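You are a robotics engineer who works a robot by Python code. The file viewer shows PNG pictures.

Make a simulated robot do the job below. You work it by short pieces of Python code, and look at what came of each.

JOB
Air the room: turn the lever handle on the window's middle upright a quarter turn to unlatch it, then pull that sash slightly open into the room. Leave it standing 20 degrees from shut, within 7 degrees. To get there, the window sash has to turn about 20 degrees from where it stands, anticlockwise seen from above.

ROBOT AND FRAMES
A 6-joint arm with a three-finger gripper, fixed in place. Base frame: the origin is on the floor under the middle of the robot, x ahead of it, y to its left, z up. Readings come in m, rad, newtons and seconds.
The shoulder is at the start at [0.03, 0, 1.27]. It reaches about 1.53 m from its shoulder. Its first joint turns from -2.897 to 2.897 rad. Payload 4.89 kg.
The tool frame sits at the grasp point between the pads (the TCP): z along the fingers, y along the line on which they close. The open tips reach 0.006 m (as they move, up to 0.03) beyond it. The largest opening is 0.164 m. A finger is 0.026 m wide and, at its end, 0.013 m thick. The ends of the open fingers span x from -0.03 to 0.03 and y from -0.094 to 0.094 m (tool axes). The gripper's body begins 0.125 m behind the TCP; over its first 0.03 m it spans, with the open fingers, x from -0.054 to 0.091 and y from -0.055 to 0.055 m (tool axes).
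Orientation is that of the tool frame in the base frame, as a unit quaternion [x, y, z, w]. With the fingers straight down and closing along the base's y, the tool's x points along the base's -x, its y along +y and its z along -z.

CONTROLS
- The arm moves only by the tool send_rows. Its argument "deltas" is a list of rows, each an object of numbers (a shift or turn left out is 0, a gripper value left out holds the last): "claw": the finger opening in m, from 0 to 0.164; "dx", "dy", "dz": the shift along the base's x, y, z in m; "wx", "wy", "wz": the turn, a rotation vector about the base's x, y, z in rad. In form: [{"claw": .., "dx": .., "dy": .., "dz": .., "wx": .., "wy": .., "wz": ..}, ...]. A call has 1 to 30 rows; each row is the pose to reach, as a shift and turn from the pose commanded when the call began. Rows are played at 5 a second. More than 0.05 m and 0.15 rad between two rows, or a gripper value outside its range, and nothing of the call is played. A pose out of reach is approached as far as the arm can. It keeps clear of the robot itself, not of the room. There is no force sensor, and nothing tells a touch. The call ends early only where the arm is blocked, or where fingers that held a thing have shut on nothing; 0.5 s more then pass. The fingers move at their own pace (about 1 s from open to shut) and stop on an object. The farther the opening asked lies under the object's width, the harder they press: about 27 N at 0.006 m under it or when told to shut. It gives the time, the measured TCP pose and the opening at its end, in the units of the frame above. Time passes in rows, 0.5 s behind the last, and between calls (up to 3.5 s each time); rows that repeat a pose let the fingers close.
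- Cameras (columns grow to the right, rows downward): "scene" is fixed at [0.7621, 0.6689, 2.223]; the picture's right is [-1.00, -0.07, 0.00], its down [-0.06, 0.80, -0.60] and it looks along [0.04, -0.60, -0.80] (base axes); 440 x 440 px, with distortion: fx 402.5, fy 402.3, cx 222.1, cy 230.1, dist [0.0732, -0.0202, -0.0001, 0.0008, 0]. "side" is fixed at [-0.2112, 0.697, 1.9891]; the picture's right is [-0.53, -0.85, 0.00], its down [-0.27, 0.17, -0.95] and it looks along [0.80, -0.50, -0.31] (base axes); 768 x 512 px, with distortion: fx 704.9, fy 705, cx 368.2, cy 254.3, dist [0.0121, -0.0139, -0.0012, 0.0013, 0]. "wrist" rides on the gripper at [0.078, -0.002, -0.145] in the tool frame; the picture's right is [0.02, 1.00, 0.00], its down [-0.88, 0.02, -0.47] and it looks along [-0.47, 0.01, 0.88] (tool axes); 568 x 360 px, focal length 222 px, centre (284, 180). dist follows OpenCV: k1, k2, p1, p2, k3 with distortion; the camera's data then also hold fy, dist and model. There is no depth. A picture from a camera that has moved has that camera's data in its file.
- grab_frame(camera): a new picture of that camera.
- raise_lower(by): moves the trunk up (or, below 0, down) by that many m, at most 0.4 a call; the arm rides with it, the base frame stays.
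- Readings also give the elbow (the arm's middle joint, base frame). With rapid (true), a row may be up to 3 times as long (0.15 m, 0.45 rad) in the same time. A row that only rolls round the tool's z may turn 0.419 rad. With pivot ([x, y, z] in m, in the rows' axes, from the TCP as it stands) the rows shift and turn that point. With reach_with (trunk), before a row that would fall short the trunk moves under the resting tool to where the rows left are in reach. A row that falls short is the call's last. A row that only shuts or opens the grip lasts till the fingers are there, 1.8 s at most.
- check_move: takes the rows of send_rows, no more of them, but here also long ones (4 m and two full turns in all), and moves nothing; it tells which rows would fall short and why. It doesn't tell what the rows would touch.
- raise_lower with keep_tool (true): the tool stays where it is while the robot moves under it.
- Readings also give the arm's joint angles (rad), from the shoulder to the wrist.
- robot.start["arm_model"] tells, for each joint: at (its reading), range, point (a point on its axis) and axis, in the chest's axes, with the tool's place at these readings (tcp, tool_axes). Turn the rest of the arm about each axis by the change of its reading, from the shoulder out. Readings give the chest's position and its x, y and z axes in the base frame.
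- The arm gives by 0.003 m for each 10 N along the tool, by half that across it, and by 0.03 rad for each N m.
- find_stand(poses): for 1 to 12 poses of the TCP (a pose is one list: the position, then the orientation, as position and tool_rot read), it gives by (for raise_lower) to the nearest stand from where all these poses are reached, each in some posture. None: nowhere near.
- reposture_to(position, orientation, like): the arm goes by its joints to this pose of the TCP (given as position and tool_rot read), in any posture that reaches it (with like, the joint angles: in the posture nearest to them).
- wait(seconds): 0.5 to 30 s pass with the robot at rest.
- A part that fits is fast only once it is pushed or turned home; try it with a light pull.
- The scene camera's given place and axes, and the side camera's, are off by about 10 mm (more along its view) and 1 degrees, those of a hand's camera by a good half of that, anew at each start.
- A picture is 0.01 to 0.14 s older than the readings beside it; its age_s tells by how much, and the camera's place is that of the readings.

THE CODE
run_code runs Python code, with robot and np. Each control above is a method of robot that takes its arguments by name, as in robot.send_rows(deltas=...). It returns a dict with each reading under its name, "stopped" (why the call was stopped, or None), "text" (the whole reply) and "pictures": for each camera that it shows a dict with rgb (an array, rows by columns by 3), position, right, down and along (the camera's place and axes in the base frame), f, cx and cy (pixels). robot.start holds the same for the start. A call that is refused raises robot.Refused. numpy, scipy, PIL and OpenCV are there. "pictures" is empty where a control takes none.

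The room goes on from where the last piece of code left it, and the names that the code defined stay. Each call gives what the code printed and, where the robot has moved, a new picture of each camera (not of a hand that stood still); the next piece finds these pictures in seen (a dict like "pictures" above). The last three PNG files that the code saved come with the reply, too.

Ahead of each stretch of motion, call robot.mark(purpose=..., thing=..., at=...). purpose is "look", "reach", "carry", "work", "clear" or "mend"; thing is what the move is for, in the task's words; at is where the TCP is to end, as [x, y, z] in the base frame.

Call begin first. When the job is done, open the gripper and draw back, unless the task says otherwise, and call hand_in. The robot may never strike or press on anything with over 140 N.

Request:
begin()

```text
The code runs in /workdir/runs/start0.
t: 0.0
position: [0.4321, -0.0651, 1.6763]
tool_rot: [0.001, 1.0, 0.0, -0.001]
gripper_width: 0.1637
joint angles: [0.162, -0.377, 0.0, 1.288, 0.0, 1.571, -0.162]
elbow: [-0.1857, 0.0363, 1.8226]
trunk travel left (down, up): [-0.317, 0.073]
chest position: [-0.0006, 0.0001, 1.2697]
chest axes: [[1.0, 0.0004, 0.0], [-0.0004, 1.0, 0.0], [0.0, 0.0, 1.0]]
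at 0 s; pictures: scene, wrist, side
```

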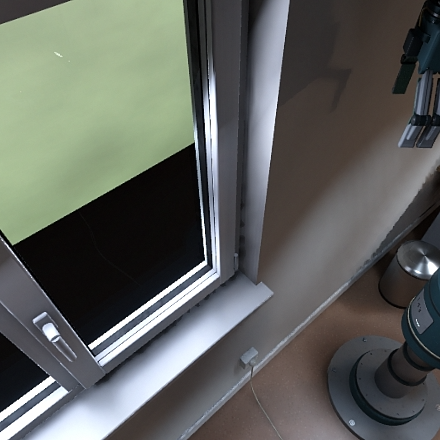

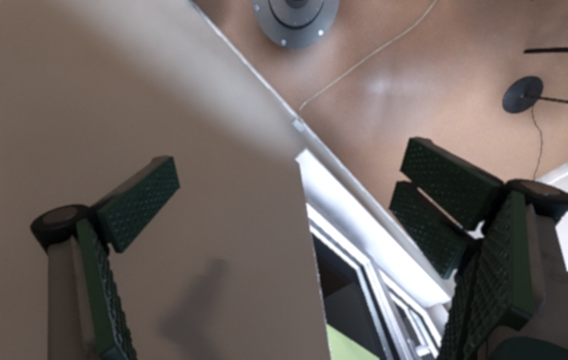

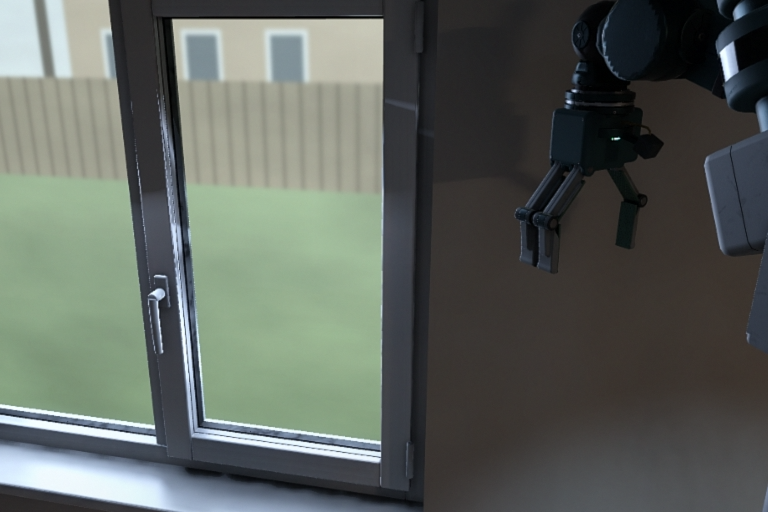

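```python
import cv2, json
from PIL import Image
st=robot.start
for k,v in st.items():
    if k not in('pictures',): print(k, v)
for n,p in st['pictures'].items():
    print(n,{k:(v if k!='rgb' else v.shape) for k,v in p.items()})
def crop(p,x0,y0,x1,y1,s,name,gamma=0.6):
    im=p['rgb'][y0:y1,x0:x1].astype(np.float32)/255
    im=(im**gamma*255).astype(np.uint8)
    im=cv2.resize(im,None,fx=s,fy=s,interpolation=cv2.INTER_CUBIC)
    Image.fromarray(im).save(name)
P0=st['pictures']
crop(P0['scene'],0,0,440,440,2.5,'a.png')
crop(P0['side'],0,0,768,512,1.7,'b.png')
crop(P0['wrist'],0,0,568,360,2,'c.png')
```

```text
stopped None
text t: 0.0
position: [0.4321, -0.0651, 1.6763]
tool_rot: [0.001, 1.0, 0.0, -0.001]
gripper_width: 0.1637
joint angles: [0.162, -0.377, 0.0, 1.288, 0.0, 1.571, -0.162]
elbow: [-0.1857, 0.0363, 1.8226]
trunk travel left (down, up): [-0.317, 0.073]
chest position: [-0.0006, 0.0001, 1.2697]
chest axes: [[1.0, 0.0004, 0.0], [-0.0004, 1.0, 0.0], [0.0, 0.0, 1.0]]
t 0.0
position [0.4321, -0.0651, 1.6763]
tool_rot [0.001, 1.0, 0.0, -0.001]
gripper_width 0.1637
joint angles [0.162, -0.377, 0.0, 1.288, 0.0, 1.571, -0.162]
elbow [-0.1857, 0.0363, 1.8226]
trunk travel left (down, up) [-0.317, 0.073]
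chest position [-0.0006, 0.0001, 1.2697]
chest axes [[1.0, 0.0004, 0.0], [-0.0004, 1.0, 0.0], [0.0, 0.0, 1.0]]
arm_model {'at': [0.16197, -0.37734, 0.0, 1.28753, 0.0, 1.5708, -0.16232], 'range': [[-2.86234, 2.86234], [-0.90757, 1.46608], [0.0, 0.0], [0.48869, 2.9147], [-2.86234, 2.86234], [-2.00713, 2.00713], [-3.00197, 3.00197]], 'point': [[0.03, 0.0, -0.178], [0.03, 0.0, 0.0], [-0.0347, 0.0106, 0.1653], [-0.1856, 0.0352, 0.5511], [0.3329, -0.0495, 0.704], [0.4316, -0.0657, 0.704], [0.4316, -0.0657, 0.639]], 'axis': [[0.0, 0.0, -1.0], [0.0, 0.0, 0.0], [0.0, 0.0, 0.0], [0.0, 0.0, 0.0], [0.9869, -0.1613, 0.0], [0.1613, 0.9869, 0.0], [0.0, 0.0, -1.0]], 'slides': [False, False, False, False, False, False, False], 'tcp': [0.4316, -0.0657, 0.407], 'tool_axes': [[-1.0, -0.0004, 0.0], [-0.0004, 1.0, 0.0], [0.0, 0.0, -1.0]]}
scene {'position': array([0.7621, 0.6689, 2.223 ]), 'right': array([-0.9976, -0.0692,  0.    ]), 'down': array([-0.0555,  0.8002, -0.5972]), 'along': array([ 0.0413, -0.5957, -0.8021]), 'f': 402.5, 'cx': 222.1, 'cy': 230.1, 'fy': 402.3, 'dist': array([ 0.0732, -0.0202, -0.0001,  0.0008,  0.    ]), 'model': 'radial', 'age_s': 0.108, 'rgb': (440, 440, 3)}
wrist {'position': array([ 0.3534, -0.0672,  1.8234]), 'right': array([-2.130e-02,  9.998e-01,  8.000e-04]), 'down': array([0.881 , 0.0185, 0.4729]), 'along': array([ 0.4727,  0.0108, -0.8812]), 'f': 221.9, 'cx': 284.0, 'cy': 180.0, 'age_s': 0.092, 'rgb': (360, 568, 3)}
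side {'position': array([-0.2112,  0.697 ,  1.9891]), 'right': array([-0.5312, -0.8472,  0.    ]), 'down': array([-0.2652,  0.1663, -0.9497]), 'along': array([ 0.8047, -0.5045, -0.313 ]), 'f': 704.9, 'cx': 368.2, 'cy': 254.3, 'fy': 705.0, 'dist': array([ 0.0121, -0.0139, -0.0012,  0.0013,  0.    ]), 'model': 'radial', 'age_s': 0.116, 'rgb': (512, 768, 3)}
at 0 s; pictures: a.png, b.png, c.png
```

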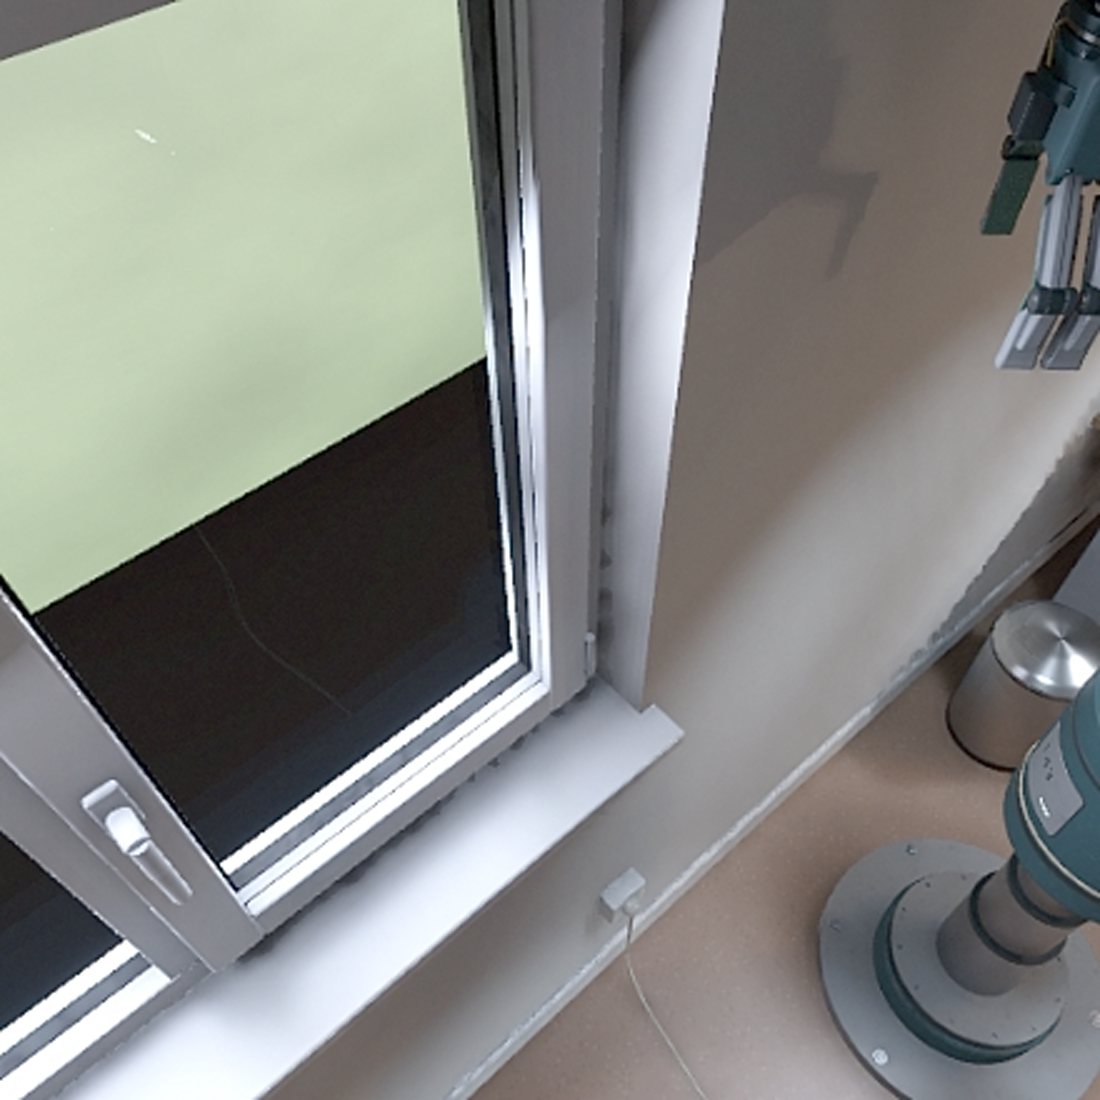

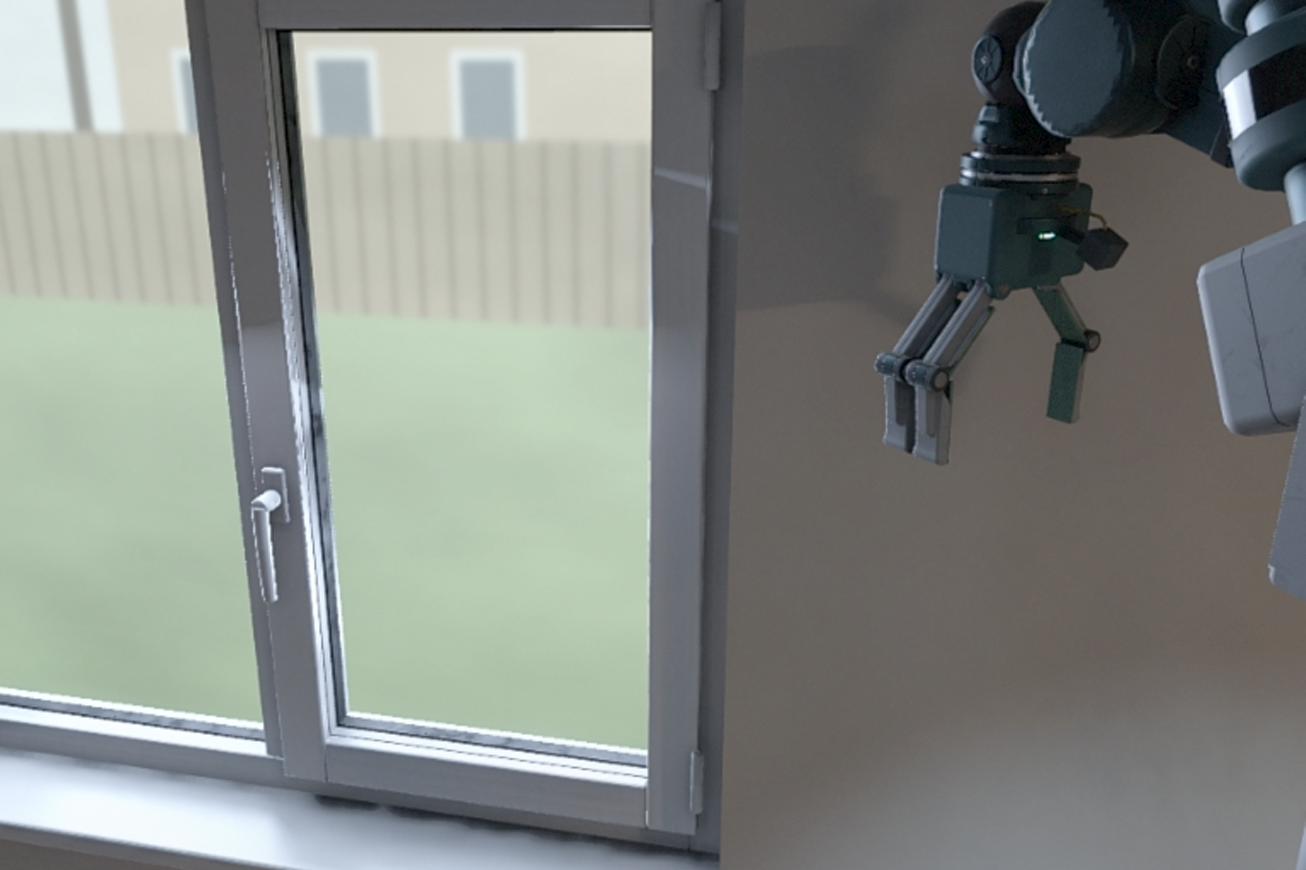

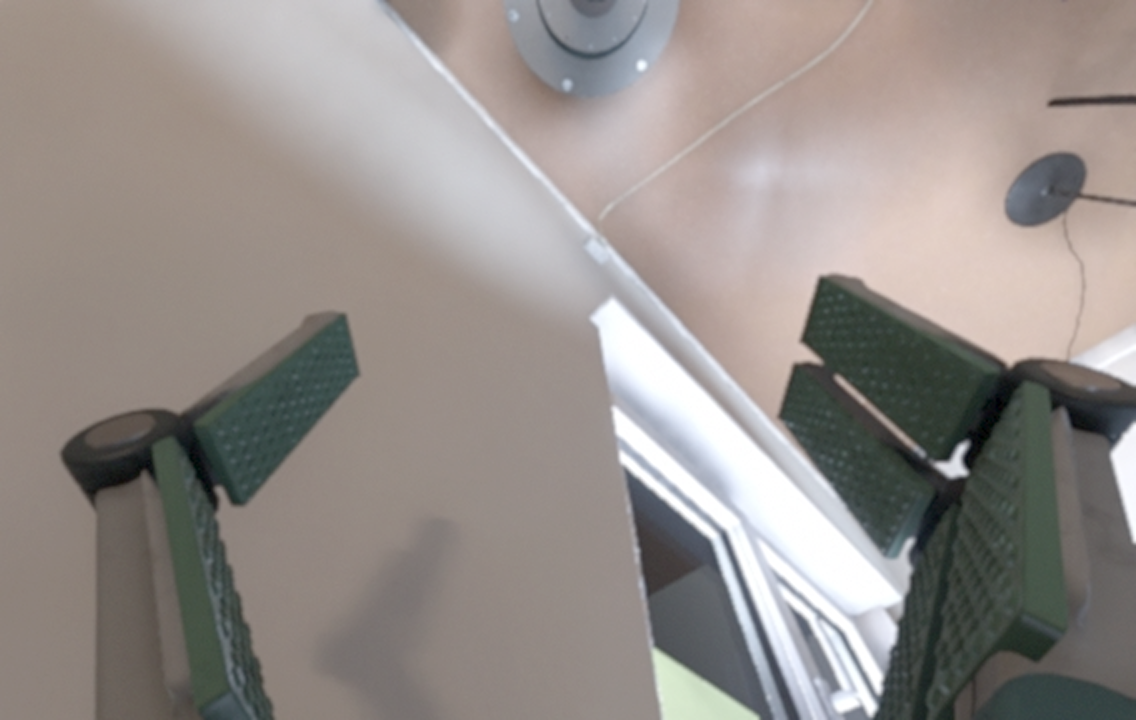

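```python
def cropg(p,x0,y0,x1,y1,s,gamma=0.6,step=10):
    im=p['rgb'][y0:y1,x0:x1].astype(np.float32)/255
    im=(im**gamma*255).astype(np.uint8)
    im=cv2.resize(im,None,fx=s,fy=s,interpolation=cv2.INTER_CUBIC)
    im=np.ascontiguousarray(im)
    for x in range((x0+step-1)//step*step,x1,step):
        X=int((x-x0+0.5)*s); cv2.line(im,(X,0),(X,8),(255,0,0),1); cv2.putText(im,str(x),(X-12,20),0,0.38,(255,0,0),1)
    for y in range((y0+step-1)//step*step,y1,step):
        Y=int((y-y0+0.5)*s); cv2.line(im,(0,Y),(8,Y),(255,0,0),1); cv2.putText(im,str(y),(10,Y+4),0,0.38,(255,0,0),1)
    return im
def sv(name,*ims):
    h=max(i.shape[0] for i in ims)
    Image.fromarray(np.hstack([np.pad(i,((0,h-i.shape[0]),(0,4),(0,0))) for i in ims])).save(name)
sv('a.png',cropg(P0['scene'],20,300,120,400,7),cropg(P0['side'],130,265,200,365,7))
sv('b.png',cropg(P0['scene'],190,230,290,310,7),cropg(P0['side'],360,420,440,512,7))
sv('c.png',cropg(P0['wrist'],360,250,460,360,7),cropg(P0['side'],140,400,230,490,7))
```

```text
at 0 s; pictures: a.png, b.png, c.png
```

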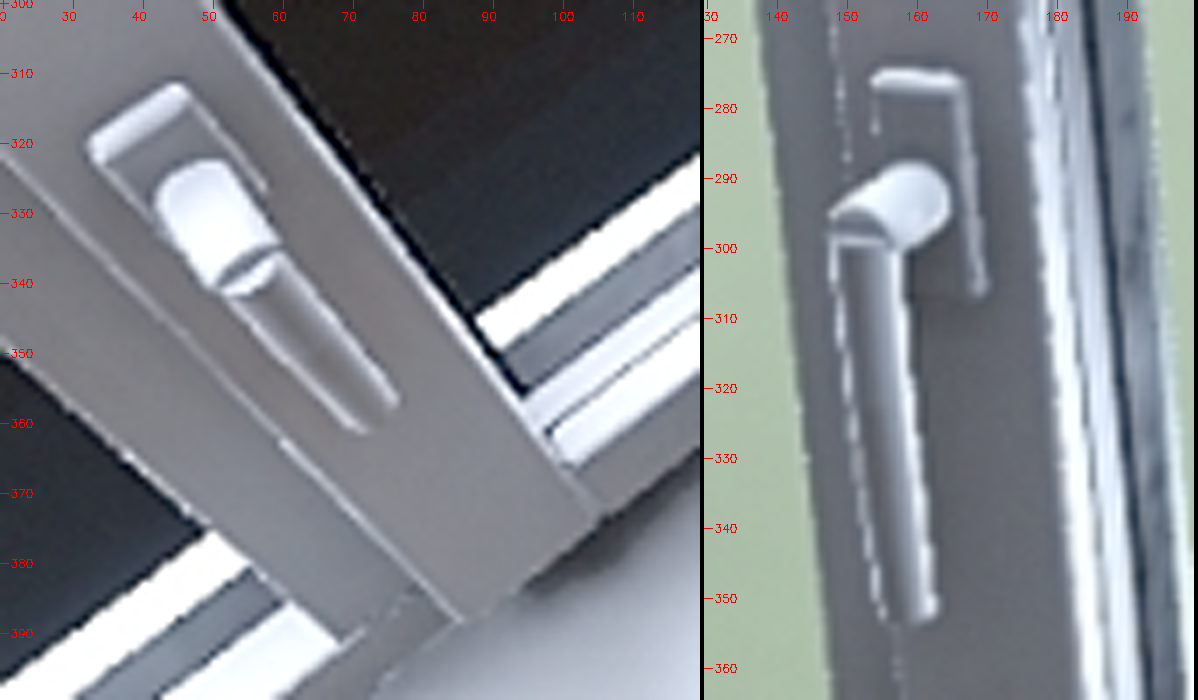

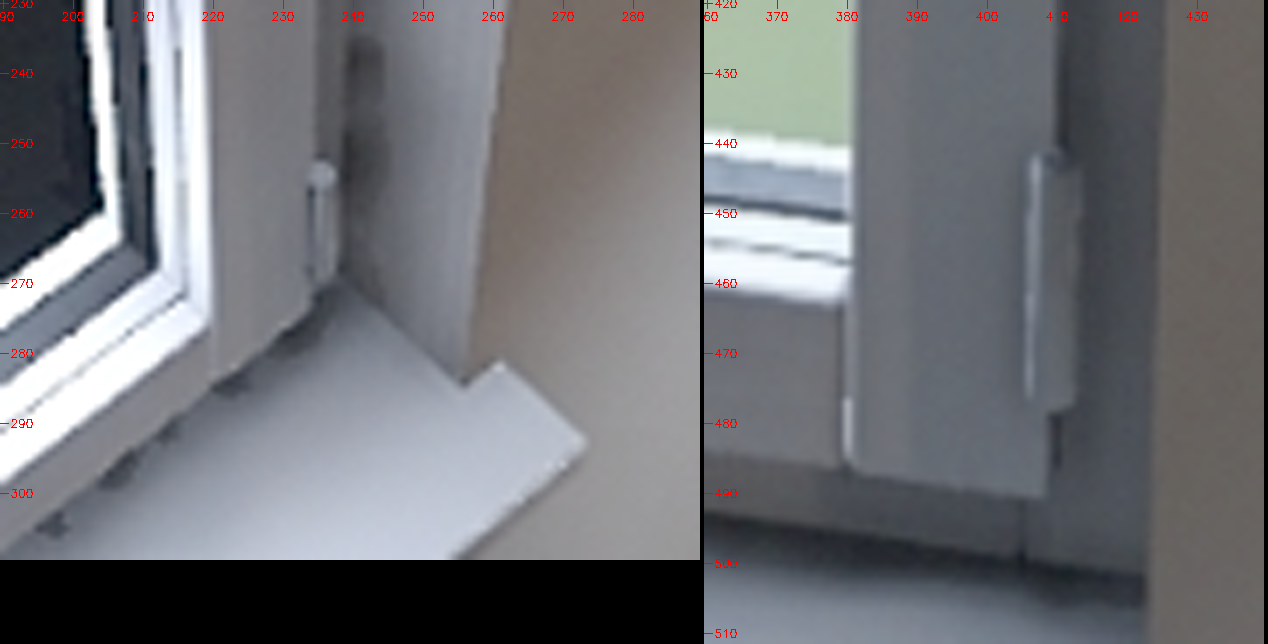

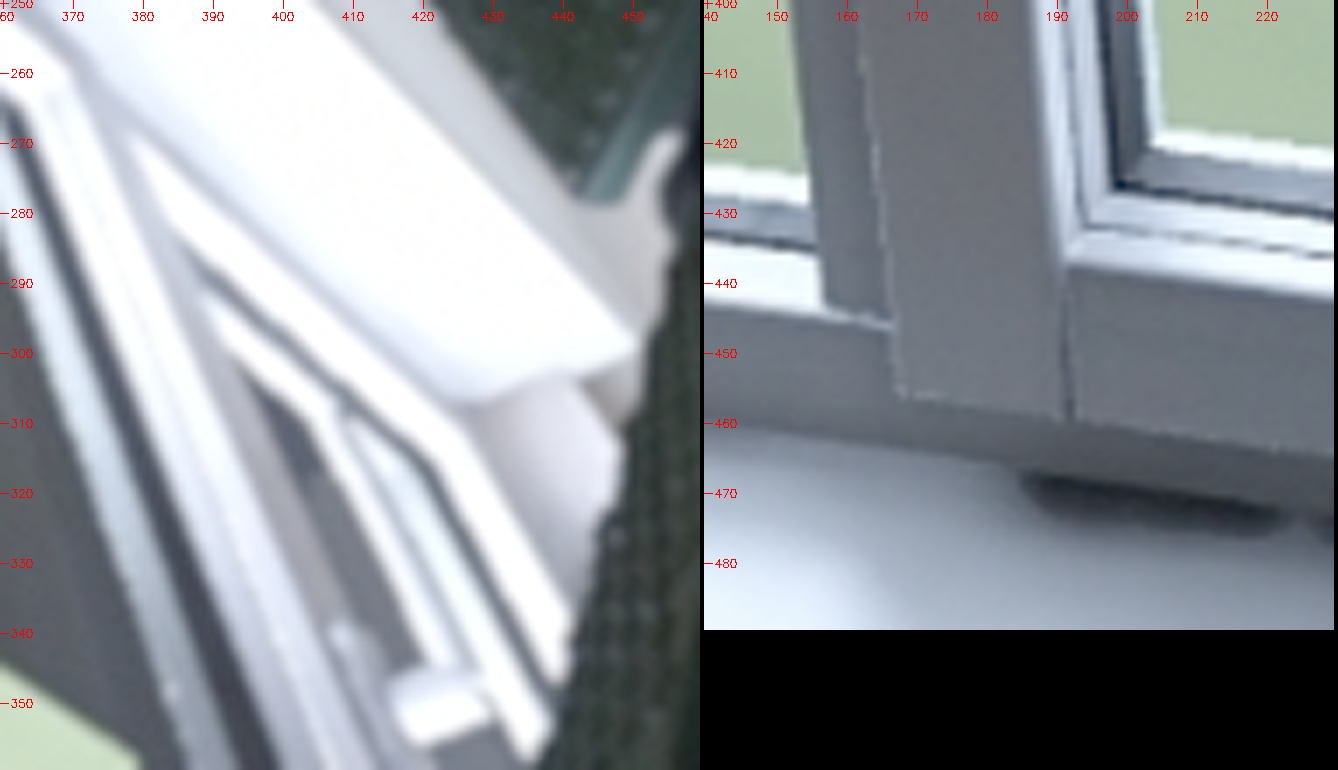

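```python
def Kd(p):
    K=np.array([[p['f'],0,p['cx']],[0,p.get('fy',p['f']),p['cy']],[0,0,1.]])
    return K,np.array(p.get('dist',np.zeros(5)),float)
def Rc(p):
    R=np.array([p['right'],p['down'],p['along']],float).T
    U,_,V=np.linalg.svd(R); return U@V
def ray(p,uv):
    K,d=Kd(p)
    x=cv2.undistortPoints(np.array([[uv]],float),K,d)[0,0]
    r=Rc(p)@np.array([x[0],x[1],1.]); return np.array(p['position'],float),r/np.linalg.norm(r)
def proj(p,X):
    K,d=Kd(p); X=np.atleast_2d(np.array(X,float))
    c=(X-np.array(p['position']))@Rc(p)
    return cv2.projectPoints(c,np.zeros(3),np.zeros(3),K,d)[0][:,0]
def tri(*obs):
    A=np.zeros((3,3));b=np.zeros(3)
    for p,uv in obs:
        o,r=ray(p,uv);M=np.eye(3)-np.outer(r,r);A+=M;b+=M@o
    X=np.linalg.solve(A,b)
    return X,[np.round(proj(p,X)[0]-uv,1) for p,uv in obs]
np.set_printoptions(precision=4,suppress=True)
S,D,W=P0['scene'],P0['side'],P0['wrist']
pts={'neck_top':((54.5,336),(151.5,294.7)),
'lever_end':((74,359.7),(159.5,353)),
'plateTL':((33.5,323),(153.5,277)),
'plateTR':((46.5,314),(166,278)),
'sashBL':((86,388.5),(167,455.5)),
'stileBR':((105,374),(191.7,459)),
'innerBL':((101,366.5),(191,437)),
'innerBR':((219.5,276),(380,462.5)),
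'stile2BL':((220.5,284.5),(380.5,487)),
'sashBR':((233.5,274),(408.5,490.5)),
'hinge_top':((235.7,254.3),(409.3,442)),
'hinge_bot':((235.7,269.5),(409,477.5)),
}
T={}
for k,(a,b) in pts.items():
    X,e=tri((S,a),(D,b));T[k]=X;print(k,X,e,proj(W,X))
for a,b in(('sashBL','sashBR'),('innerBL','innerBR'),('stileBR','stile2BL')):
    d=T[a]-T[b];print(np.linalg.norm(d),np.degrees(np.arctan2(d[1],d[0])),d)
print(proj(S,[[0,0,0],[0.4321,-0.0651,1.6763]]),proj(D,[0.4321,-0.0651,1.6763]))
sv('a.png',cropg(S,370,40,440,160,7),cropg(D,500,180,660,290,5))
```

```text
neck_top [1.1004 0.3818 1.4812] [array([ 1.3, -4.1]), array([-3.7,  1.7])] [[429.562 349.754]]
lever_end [1.0995 0.3808 1.3548] [array([ 1.6, -5. ]), array([-5. ,  2.2])] [[408.3178 307.8571]]
plateTL [1.1377 0.3661 1.5027] [array([ 1.6, -4.7]), array([-4.1,  1.9])] [[424.3462 364.5751]]
plateTR [1.1203 0.3463 1.502 ] [array([ 1.5, -4.6]), array([-4.1,  2. ])] [[419.4173 361.2945]]
sashBL [1.149  0.372  1.0856] [array([ 0.8, -2.9]), array([-3.2,  1.5])] [[374.742  257.5298]]
stileBR [1.1082 0.3309 1.085 ] [array([ 0.8, -3. ]), array([-3.5,  1.7])] [[367.6425 250.8667]]
innerBL [1.1069 0.3284 1.1398] [array([ 0.9, -3.1]), array([-3.5,  1.7])] [[371.3206 260.1734]]
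innerBR [0.8128 0.0335 1.1396] [array([ 0.5, -2.2]), array([-2.7,  2.1])] [[308.4356 202.505 ]]
stile2BL [0.8101 0.0329 1.0833] [array([ 0.4, -1.8]), array([-2.4,  1.8])] [[306.9219 193.8475]]
sashBR [ 0.7704 -0.0089  1.0832] [array([ 0.4, -1.8]), array([-2.4,  1.9])] [[296.732 184.821]]
hinge_top [ 0.7666 -0.0074  1.2004] [array([ 0.3, -1.4]), array([-1.7,  1.4])] [[299.03   201.0115]]
hinge_bot [ 0.764  -0.0047  1.1196] [array([ 0.4, -1.9]), array([-2.5,  1.9])] [[298.4792 188.1834]]
0.5371159545143237 45.178405834302936 [0.3786 0.381  0.0025]
0.4164664031835008 45.07032337532955 [0.2941 0.2948 0.0002]
0.42146330799637166 44.997433449856295 [0.298  0.298  0.0017]
[[376.2184 389.3836]
 [403.0061 114.7277]] [[582.9239 254.047 ]]
at 0 s; pictures: a.png
```

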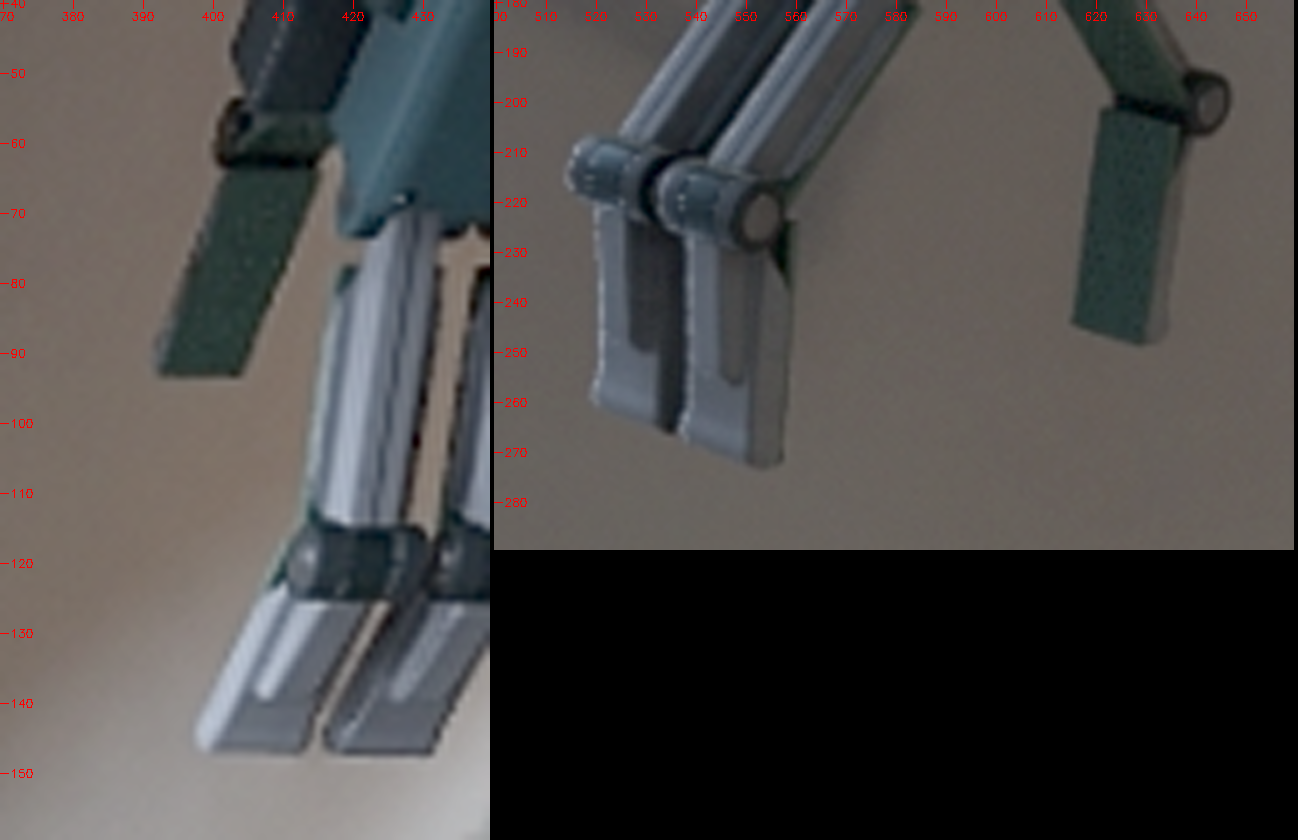

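```python
sv('a.png',cropg(S,320,325,440,440,6),cropg(W,240,0,350,60,6))
sv('b.png',cropg(W,280,100,400,280,6),cropg(S,230,335,280,385,6))
sv('c.png',cropg(D,370,0,450,70,7),cropg(D,100,0,190,70,7))
```

```text
at 0 s; pictures: a.png, b.png, c.png
```

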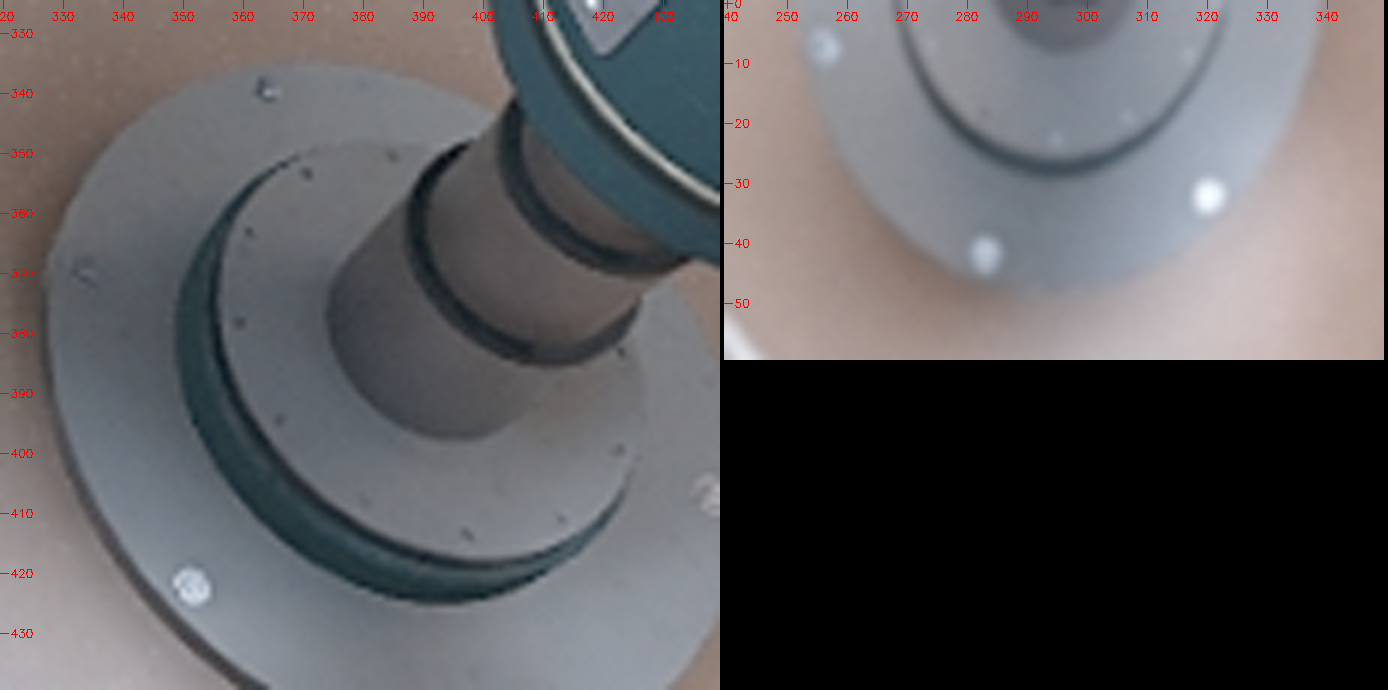

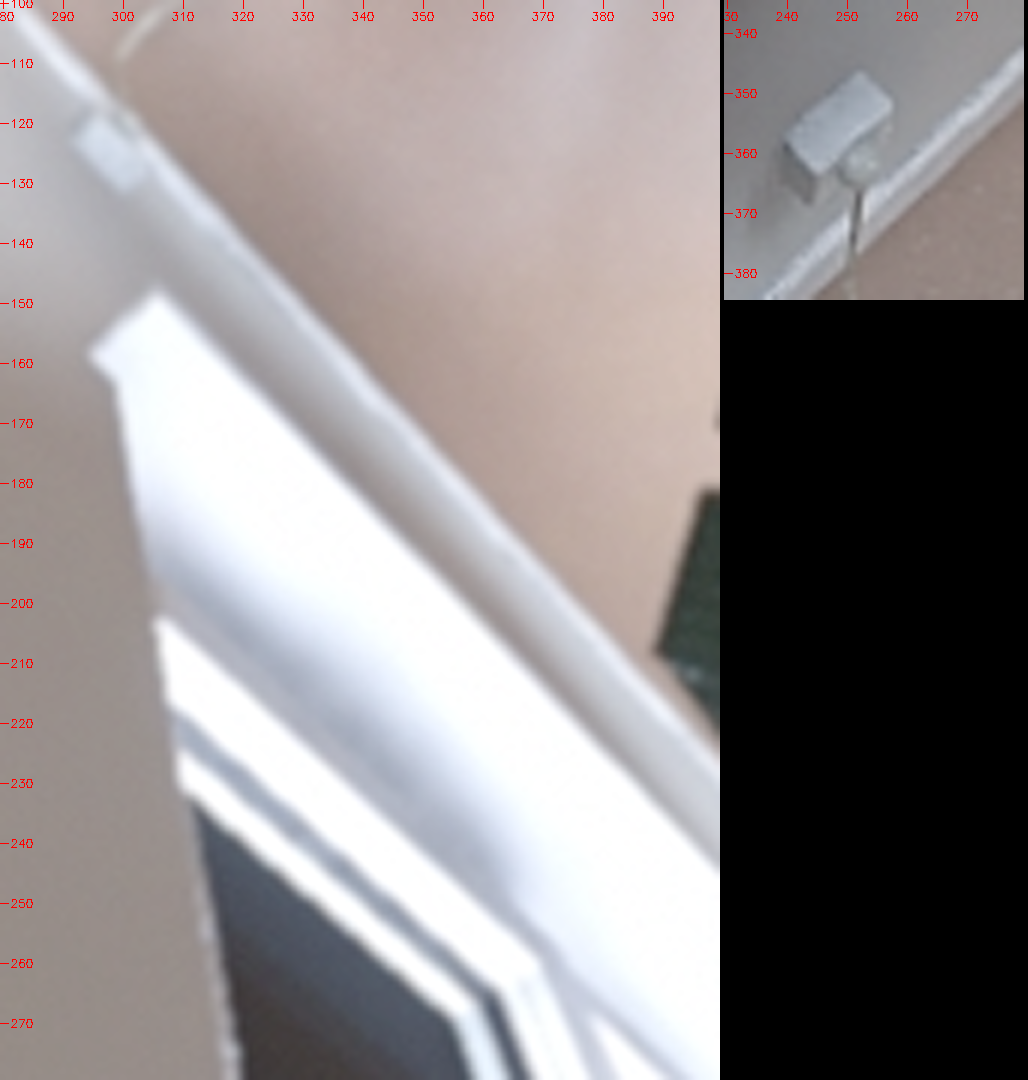

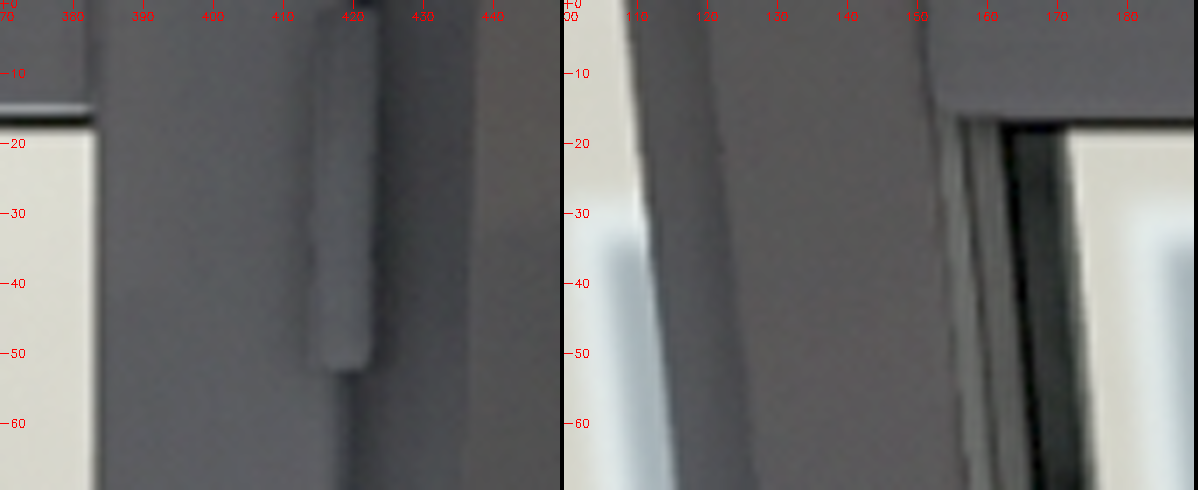

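```python
from scipy.spatial.transform import Rotation as Ro
from scipy.optimize import least_squares
def adj(p,c,Rt=None):
    q=dict(p);R=Rc(p)
    R2=R@Ro.from_rotvec(c[3:]).as_matrix()
    q['position']=np.array(p['position'])+R@c[:3]
    q['right'],q['down'],q['along']=R2.T
    return q
init=dict(hx=0.765,hy=-0.006,th=np.radians(45),nf=-0.006,u0=0.0,u1=0.06,u2=0.48,u3=0.54,z0=1.085,z1=1.14,z2=2.0,zh0=1.12,zh1=1.2,zh2=1.95,
 uh=0.51,zh=1.47,nl=0.04,ll=0.12,nn=0.04,rn=0.011,npl=0.004,wp=0.014,hp=0.035,rb=0.28,hb=0.03,ph=np.radians(-20),
 su=-0.06,sn0=0.09,sn1=0.15,sz=1.03,su1=-0.04,su2=1.1)
names=list(init)
def Wp(g,u,n,z):
    c,s=np.cos(g['th']),np.sin(g['th'])
    return np.array([g['hx']+u*c-n*s,g['hy']+u*s+n*c,z])
tcp0=np.array(st['position']);Rt0=Ro.from_quat(st['tool_rot'])
def bolt(g,k): a=g['ph']+k*np.pi/3; return np.array([g['rb']*np.cos(a),g['rb']*np.sin(a),g['hb']])
OBS=[]
def add(f,sig=0.7,**kw):
    for c,uv in kw.items(): OBS.append((c,{'S':S,'D':D,'W':W}[c],f,np.array(uv,float),sig))
add(lambda g:tcp0+Rt0.apply([-0.013,-0.082,0.006]),S=(392.3,93.2),D=(615.5,244),W=(179,187),sig=1.2)
add(lambda g:tcp0+Rt0.apply([0.013,-0.082,0.006]),S=(404,93.3),D=(629.7,248.7),W=(172.5,157),sig=1.2)
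add(lambda g:tcp0+Rt0.apply([-0.03,0.094,0.006]),S=(398.5,147),D=(519.5,260.5),sig=1.2)
add(lambda g:tcp0+Rt0.apply([0.03,0.094,0.006]),S=(431.5,147.3),D=(551,272.5),sig=1.2)
add(lambda g:bolt(g,-1),S=(364,339.3),W=(256.3,7.5))
add(lambda g:bolt(g,0),S=(333.5,369.5),W=(283,42))
add(lambda g:bolt(g,1),S=(351.5,422),W=(320.3,32.3))
add(lambda g:bolt(g,3),S=(438,407))
def pp(k): return dict(S=pts[k][0],D=pts[k][1])
add(lambda g:Wp(g,g['uh'],g['nn'],g['zh']+g['rn']),**pp('neck_top'))
add(lambda g:Wp(g,g['uh'],g['nl'],g['zh']-g['ll']),**pp('lever_end'),sig=1.2)
add(lambda g:Wp(g,g['uh']+g['wp'],g['npl'],g['zh']+g['hp']),**pp('plateTL'))
add(lambda g:Wp(g,g['uh']-g['wp'],g['npl'],g['zh']+g['hp']),**pp('plateTR'))
add(lambda g:Wp(g,g['uh']-g['wp'],g['npl'],g['zh']-g['hp']),D=(168.5,307.5))
add(lambda g:Wp(g,g['u3'],g['nf'],g['z0']),**pp('sashBL'))
add(lambda g:Wp(g,g['u2'],g['nf'],g['z0']),**pp('stileBR'))
add(lambda g:Wp(g,g['u2'],g['nf'],g['z1']),**pp('innerBL'),W=(369.5,260))
add(lambda g:Wp(g,g['u1'],g['nf'],g['z1']),**pp('innerBR'))
add(lambda g:Wp(g,g['u1'],g['nf'],g['z0']),**pp('stile2BL'))
add(lambda g:Wp(g,g['u0'],g['nf'],g['z0']),**pp('sashBR'))
add(lambda g:Wp(g,g['u1'],g['nf'],g['z2']),D=(383,15.5))
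add(lambda g:Wp(g,g['u2'],g['nf'],g['z2']),D=(152.5,16))
add(lambda g:Wp(g,0,0,g['zh1']),**pp('hinge_top'))
add(lambda g:Wp(g,0,0,g['zh0']),**pp('hinge_bot'),sig=1.2)
add(lambda g:Wp(g,0,0,g['zh2']),D=(418.5,52.5))
add(lambda g:Wp(g,g['su'],g['sn0'],g['sz']),S=(261,281.3),W=(294.3,158.5))
add(lambda g:Wp(g,g['su'],g['sn1'],g['sz']),S=(273.7,292.5),W=(305.7,147.7))
add(lambda g:Wp(g,g['su1'],g['sn0'],g['sz']),S=(256,285),W=(299,163.5))
add(lambda g:Wp(g,g['su2'],g['sn1'],g['sz']),W=(451,299.5))
def unpack(x):
    g=dict(zip(names,x[18:]));return {'S':x[:6],'D':x[6:12],'W':x[12:18]},g
def res(x,v=False):
    C,g=unpack(x);r=[]
    for c,p,f,uv,sig in OBS:
        e=proj(adj(p,C[c]),f(g))[0]-uv
        if v: print(c,uv,np.round(e,1))
        r+=list(e/sig)
    pr=np.array([.007,.007,.012,.012,.012,.012])
    r+=list(C['S']/pr)+list(C['D']/pr)+list(C['W']/pr/0.55)
    r.append((g['hb']-0.03)/0.015)
    return np.array(r)
x0=np.r_[np.zeros(18),[init[k] for k in names]]
sol=least_squares(res,x0,x_scale=0.01);res(sol.x,True)
C,G=unpack(sol.x);sd=np.sqrt(np.diag(np.linalg.inv(sol.jac.T@sol.jac)))
print(C,sol.cost)
for k,s in zip(names,sd[18:]):print(k,round(G[k],4),round(s,4))
print(np.degrees(G['th']),Wp(G,G['uh'],G['nl'],G['zh']))
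```

```text
S [392.3  93.2] [-0.2 -0.2]
D [615.5 244. ] [-0.3 -0.1]
W [179. 187.] [0.4 0.4]
S [404.   93.3] [ 0.4 -0.2]
D [629.7 248.7] [-0.2 -0.4]
W [172.5 157. ] [-0.3 -0.4]
S [398.5 147. ] [ 0.1 -0. ]
D [519.5 260.5] [0.6 0.1]
S [431.5 147.3] [-0.7  0.4]
D [551.  272.5] [0.7 0.3]
S [364.  339.3] [0.1 0.3]
W [256.3   7.5] [0. 0.]
S [333.5 369.5] [-0.2 -0.2]
W [283.  42.] [0.2 0. ]
S [351.5 422. ] [-0.   0.1]
W [320.3  32.3] [0.1 0.1]
S [438. 407.] [-0.1  0.1]
S [ 54.5 336. ] [-0.8  0.6]
D [151.5 294.7] [0.1 0. ]
S [ 74.  359.7] [-0.4 -0.9]
D [159.5 353. ] [-1.1  0.6]
S [ 33.5 323. ] [ 0.3 -0.3]
D [153.5 277. ] [ 0.2 -0.1]
S [ 46.5 314. ] [ 0.7 -0.2]
D [166. 278.] [-0.2 -0. ]
D [168.5 307.5] [ 0.1 -0. ]
S [ 86.  388.5] [-0.   0.6]
D [167.  455.5] [ 0.4 -0.1]
S [105. 374.] [ 0.6 -0.3]
D [191.7 459. ] [0.8 0. ]
S [101.  366.5] [-0.5  0.4]
D [191. 437.] [-0.5 -0.4]
W [369.5 260. ] [-0.3 -0. ]
S [219.5 276. ] [ 0.3 -0.6]
D [380.  462.5] [0.1 0.6]
S [220.5 284.5] [-0.4 -0.1]
D [380.5 487. ] [-0.5 -0.4]
S [233.5 274. ] [ 0.2 -0.2]
D [408.5 490.5] [-0.2  0.3]
D [383.   15.5] [0.1 0.1]
D [152.5  16. ] [-0.2 -0.1]
S [235.7 254.3] [0.1 0.3]
D [409.3 442. ] [ 0.4 -0.1]
S [235.7 269.5] [-0.3 -0.6]
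D [409.  477.5] [-0.1  0.2]
D [418.5  52.5] [-0.3 -0. ]
S [261.  281.3] [ 0.2 -0.5]
W [294.3 158.5] [-0. -0.]
S [273.7 292.5] [0.2 0.1]
W [305.7 147.7] [0.1 0.7]
S [256. 285.] [-0.3  0.3]
W [299.  163.5] [-0.2 -0.6]
W [451.  299.5] [ 0.2 -0.2]
{'S': array([ 0.0002, -0.0045,  0.0043,  0.0001, -0.007 ,  0.0085]), 'D': array([-0.0004,  0.0052, -0.0103,  0.0006, -0.0039, -0.0018]), 'W': array([ 0.0001,  0.0008,  0.0033, -0.0015, -0.0001,  0.0016])} 12.17985006512656
hx 0.7766 0.0033
hy -0.0141 0.0026
th 0.7847 0.0042
nf -0.0052 0.0028
u0 0.0017 0.0015
u1 0.0615 0.0012
u2 0.4867 0.0033
u3 0.5477 0.0039
z0 1.068 0.005
z1 1.1252 0.0046
z2 1.9972 0.0026
zh0 1.1037 0.0053
zh1 1.1881 0.0043
zh2 1.9389 0.0023
uh 0.5174 0.0034
zh 1.4651 0.003
nl 0.0386 0.0044
ll 0.1216 0.0035
nn 0.0413 0.0036
rn 0.0085 0.002
npl 0.0049 0.0034
wp 0.0135 0.0006
hp 0.0322 0.0009
rb 0.2551 0.002
hb 0.0423 0.011
ph -0.2865 0.0071
su -0.0664 0.0018
sn0 0.0585 0.003
sn1 0.1177 0.0032
sz 1.0262 0.005
su1 -0.0403 0.0023
su2 1.1997 0.0116
44.95728848067615 [1.1154 0.3788 1.4651]
at 0 s; pictures: none, as the robot has not moved
```

```python
Z=np.array([0,0,1.])
def pose(g,r,n,turn=0.,open_=0.,up=-1,du=0.):
    c,s=np.cos(g['th']),np.sin(g['th']);U=np.array([c,s,0]);N=np.array([-s,c,0])
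    x=up*Z;z=-N;y=np.cross(z,x)
    R=Ro.from_matrix(np.array([x,y,z]).T)
    piv=Wp(g,g['uh'],n,g['zh']);Rt=Ro.from_rotvec(N*turn)
    p=piv+Rt.apply(-r*Z+du*U);R=Rt*R
    H=np.array([g['hx'],g['hy'],0]);Rz=Ro.from_rotvec(Z*open_)
    return H+Rz.apply(p-H),Rz*R
def rows(cur,poses,claws=None):
    out=[]
    for i,(p,R) in enumerate(poses):
        d=p-cur[0];w=(R*cur[1].inv()).as_rotvec()
        r=dict(zip(('dx','dy','dz','wx','wy','wz'),map(float,np.r_[d,w])))
        if claws is not None: r['claw']=float(claws[i])
        out.append(r)
    return out
am=st['arm_model'];AX=np.array(am['axis']);AX[1]=AX[5];AX[3]=AX[5]
def fk(q):
    R=Ro.identity();t=np.zeros(3);P=[]
    for i in range(7):
        p=np.array(am['point'][i]);P.append(R.apply(p)+t)
        Ri=Ro.from_rotvec(AX[i]*(q[i]-am['at'][i]))
        t=R.apply(p-Ri.apply(p))+t;R=R*Ri
    ch=np.array(st['chest position'])
    return R.apply(am['tcp'])+t+ch,R*Ro.from_matrix(np.array(am['tool_axes']).T),np.array(P)+ch
def ik(ps,q0):
    def f(q):
        p,R,_=fk(q);return np.r_[p-ps[0],0.3*(R*ps[1].inv()).as_rotvec(),q[2]]
    s=least_squares(f,q0);return s.x,s.cost
cur=(tcp0,Rt0)
from scipy.spatial.transform import Slerp
for up in(-1,1):
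    ks=[pose(G,0.078,0.15,up=up),pose(G,0.078,0.04,up=up),pose(G,0.078,0.04,np.pi/4,up=up),pose(G,0.078,0.04,np.pi/2,up=up),pose(G,0.078,0.04,np.pi/2,np.radians(20),up=up),pose(G,0.078,0.16,np.pi/2,np.radians(20),up=up)]
    q=np.array(am['at']);sl=Slerp([0,1],Ro.concatenate([Rt0,ks[0][1]]))
    for s in np.linspace(0,1,8): q,c=ik((tcp0+(ks[0][0]-tcp0)*s,sl(s)),q);print('  ',q)
    for k in ks: q,c=ik(k,q);print(up,k[0],q,fk(q)[2][3])
    try: print(robot.check_move(deltas=rows(cur,ks))['text'])
    except robot.Refused as e: print(e)
for uv in((523,94),(525,51),(540,178)):
    o,r=ray(W,uv);print(o-r*o[2]/r[2])
```

```text
[ 0.1601 -0.3749  0.      1.2866 -0.0003  1.5713 -0.158 ]
   [-0.0888 -0.3549 -0.      1.3508 -0.1189  1.2897  0.2006]
   [-0.306  -0.2759 -0.      1.3945 -0.3673  1.0597  0.6184]
   [-0.4701 -0.133  -0.      1.3995 -0.7199  0.9403  1.1017]
   [-0.581   0.0663 -0.      1.3479 -1.0819  0.9645  1.574 ]
   [-0.6487  0.3066  0.      1.225  -1.3487  1.1032  1.9302]
   [-0.6843  0.5741  0.      1.0183 -1.5128  1.2971  2.1461]
   [-0.697   0.8703 -0.      0.7035 -1.6249  1.5018  2.2364]
-1 [1.0367 0.4576 1.3871] [-0.697   0.8703 -0.      0.7035 -1.6249  1.5018  2.2364] [0.3769 0.291  1.6519]
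-1 [1.1145 0.3798 1.3871] [-0.593   0.8969 -0.      0.6563 -1.6866  1.4178  2.2228] [0.4135 0.2589 1.6397]
-1 [1.0754 0.3408 1.41  ] [-0.5825  0.7885 -0.      0.8075 -1.6999  1.4148  1.4813] [0.3805 0.2314 1.6876]
-1 [1.0593 0.3246 1.4651] [-0.5779  0.7117 -0.      0.8431 -1.6962  1.4059  0.6551] [0.3537 0.2115 1.7187]
-1 [0.9264 0.4009 1.4651] [-0.6978  0.47    0.      1.2238 -1.8885  1.2671  0.8328] [0.2351 0.1726 1.7982]
-1 [0.8176 0.4517 1.4651] [-0.8384  0.408   0.      1.3144 -1.7882  1.3692  0.8344] [0.1867 0.175  1.8139]
every row is in reach
   [ 0.1601 -0.3749  0.      1.2866 -0.0003  1.5713 -0.158 ]
   [-0.1676 -0.2071 -0.      1.2463 -0.2455  1.5608 -0.0662]
   [-0.3756 -0.004  -0.      1.1757 -0.4634  1.593  -0.0812]
   [-0.5116  0.2051  0.      1.0853 -0.6762  1.6345 -0.1709]
   [-0.6022  0.4036  0.      0.9864 -0.8982  1.6629 -0.3147]
   [-0.6598  0.5824  0.      0.8884 -1.1339  1.6591 -0.496 ]
   [-0.6904  0.7376 -0.      0.7954 -1.3791  1.6082 -0.6978]
   [-0.697   0.8703 -0.      0.7035 -1.6249  1.5018 -0.9052]
1 [1.0367 0.4576 1.3871] [-0.697   0.8703 -0.      0.7035 -1.6249  1.5018 -0.9052] [0.3769 0.291  1.6519]
1 [1.1145 0.3798 1.3871] [-0.593   0.8969 -0.      0.6563 -1.6866  1.4178 -0.9188] [0.4135 0.2589 1.6397]
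1 [1.0754 0.3408 1.41  ] [-0.5825  0.7885 -0.      0.8075 -1.6999  1.4148 -1.6602] [0.3805 0.2314 1.6876]
1 [1.0593 0.3246 1.4651] [-0.5779  0.7117  0.      0.8431 -1.6962  1.4059 -2.4865] [0.3537 0.2115 1.7187]
1 [0.9264 0.4009 1.4651] [-0.6978  0.47   -0.      1.2238 -1.8885  1.2671 -2.3088] [0.2351 0.1726 1.7982]
1 [0.8176 0.4517 1.4651] [-0.8384  0.408  -0.      1.3144 -1.7882  1.3692 -2.3072] [0.1867 0.175  1.8139]
would fall short: row 4, 5, 6 (row 4: joint 5 at its end (1 is at the shoulder); short by 0.042 m and 3.997 rad; another posture of the arm reaches the last pose; with reach_with the robot looks for a place from which the rows are in reach)
[0.5391 1.7852 0.    ]
[0.2546 1.6468 0.    ]
[1.2607 2.3324 0.    ]
at 0 s; pictures: scene, wrist, side
```

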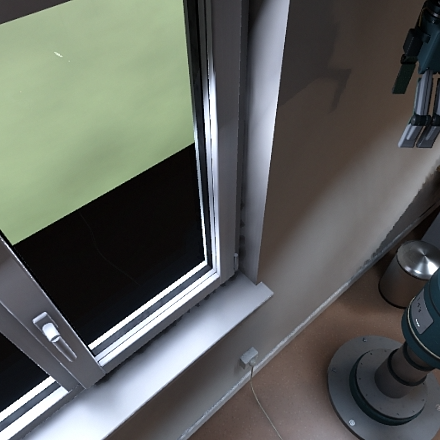

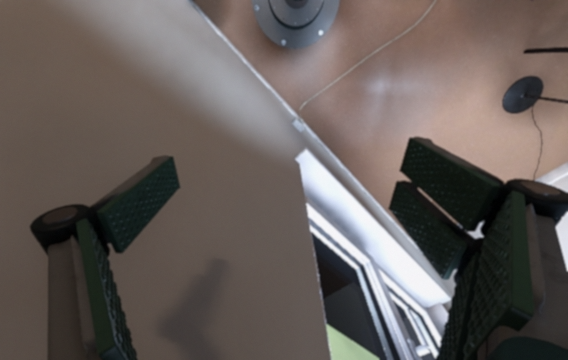

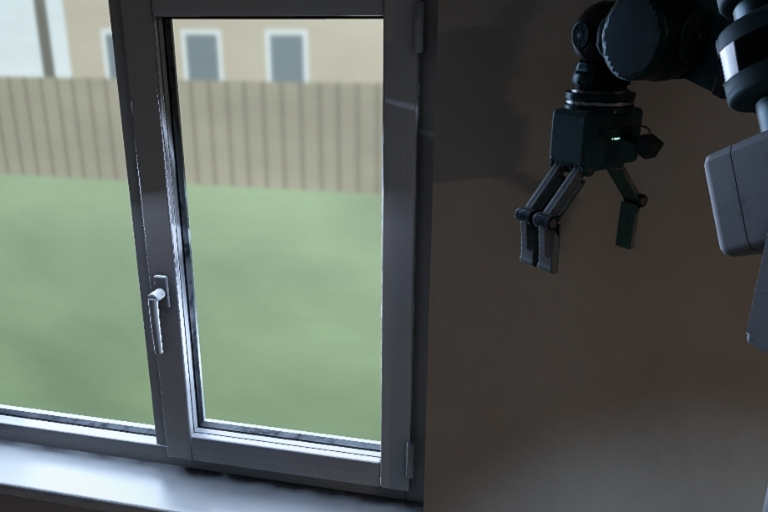

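```python
def prof(n,a=0.25):
    t=np.arange(1,n+1)/n;v=1/(1-a)
    return np.where(t<a,v*t*t/(2*a),np.where(t>1-a,1-v*(1-t)**2/(2*a),v*(t-a/2)))
def loc(g,p):
    c,s=np.cos(g['th']),np.sin(g['th']);d=np.array(p)-[g['hx'],g['hy'],0]
    return np.array([d[0]*c+d[1]*s,-d[0]*s+d[1]*c,d[2]])
pre=pose(G,0.078,0.13)
N=np.array([-np.sin(G['th']),np.cos(G['th']),0])
mid=0.35*tcp0+0.65*pre[0]+0.08*N
sl=Slerp([0,1],Ro.concatenate([Rt0,pre[1]]))
ss=prof(27)
path=[((1-s)**2*tcp0+2*s*(1-s)*mid+s*s*pre[0],sl(s)) for s in ss]
cl=[0.1637+(0.07-0.1637)*min(1,(i+1)/14) for i in range(len(ss))]
print(min(loc(G,p+R.apply([x,y*(c/2+0.025),z]))[1] for (p,R),c in zip(path[:18],cl) for x in(-.03,.03) for y in(-1,1) for z in(-0.05,0.03)))
print(max(np.linalg.norm(a[0]-b[0]) for a,b in zip(path,path[1:])))
rw=rows(cur,path,cl)
ck=robot.check_move(deltas=rw)['text'];print(ck)
if 'every row' in ck:
    robot.mark(purpose='reach',thing='lever handle',at=pre[0].tolist())
    r=robot.send_rows(deltas=rw);print(r['text'],r['stopped']);cur=pre;print(pre[0],pre[1].as_quat())
```

```text
0.11322725171649813
0.049322613824003804
every row is in reach
t: 5.9
position: [1.0503, 0.4432, 1.3873]
tool_rot: [0.271, 0.653, -0.271, 0.653]
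gripper_width: 0.0694
joint angles: [-0.679, 0.885, 0.0, 2.061, -1.569, 1.464, 1.569]
elbow: [0.3844, 0.288, 1.6483]
joints allow a turn about the tool's z of: [1.396, -4.538]
trunk travel left (down, up): [-0.317, 0.073]
chest position: [-0.0006, -0.0, 1.2697]
chest axes: [[1.0, 0.0, 0.0], [0.0, 1.0, 0.0001], [0.0, -0.0001, 1.0]] None
[1.0509 0.4434 1.3871] [ 0.2708  0.6532 -0.2708  0.6532]
at 6 s; pictures: scene, wrist, side
```

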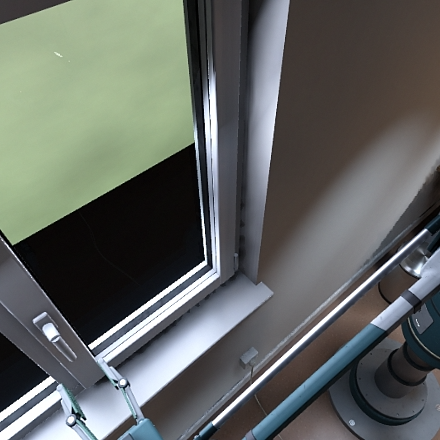

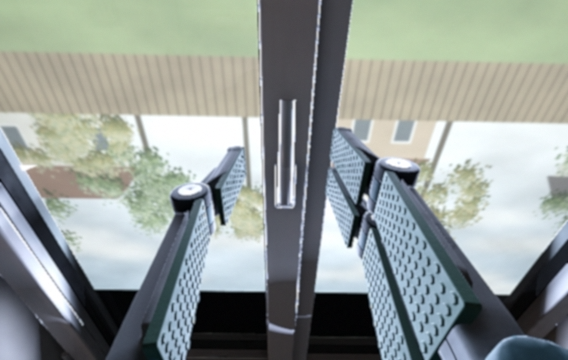

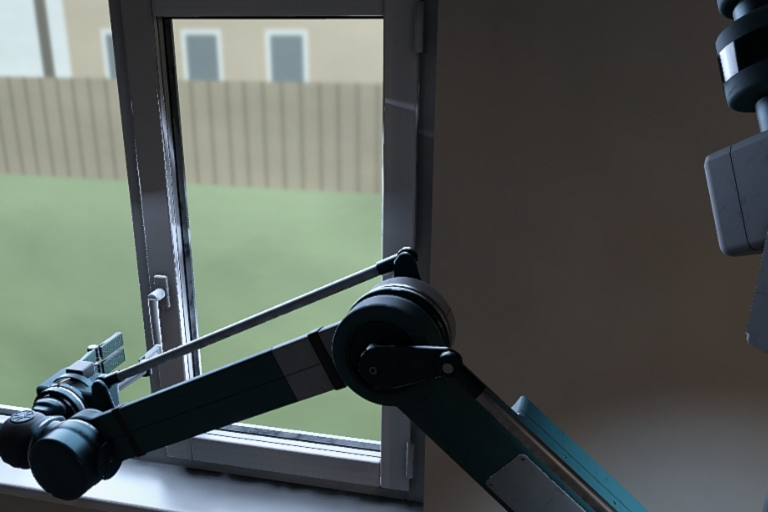

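```python
P1=dict(seen);r1=r
S1,D1,W1=P1['scene'],P1['side'],P1['wrist']
sv('a.png',cropg(W1,215,85,375,225,7,gamma=0.8))
sv('b.png',cropg(S1,40,335,150,440,6),cropg(D1,80,315,180,405,6))
w=adj(W1,C['W'])
for k,X in dict(end=Wp(G,G['uh'],G['nl'],G['zh']-G['ll']),neck=Wp(G,G['uh'],G['nn'],G['zh']+G['rn']),pTL=Wp(G,G['uh']+G['wp'],G['npl'],G['zh']+G['hp']),pTR=Wp(G,G['uh']-G['wp'],G['npl'],G['zh']+G['hp']),pBR=Wp(G,G['uh']-G['wp'],G['npl'],G['zh']-G['hp'])).items(): print(k,proj(w,X))
```

```text
end [[286.487   95.7043]]
neck [[283.6853 205.3311]]
pTL [[292.5782 204.6173]]
pTR [[274.1174 204.2861]]
pBR [[274.1695 163.8526]]
at 6 s; pictures: a.png, b.png
```

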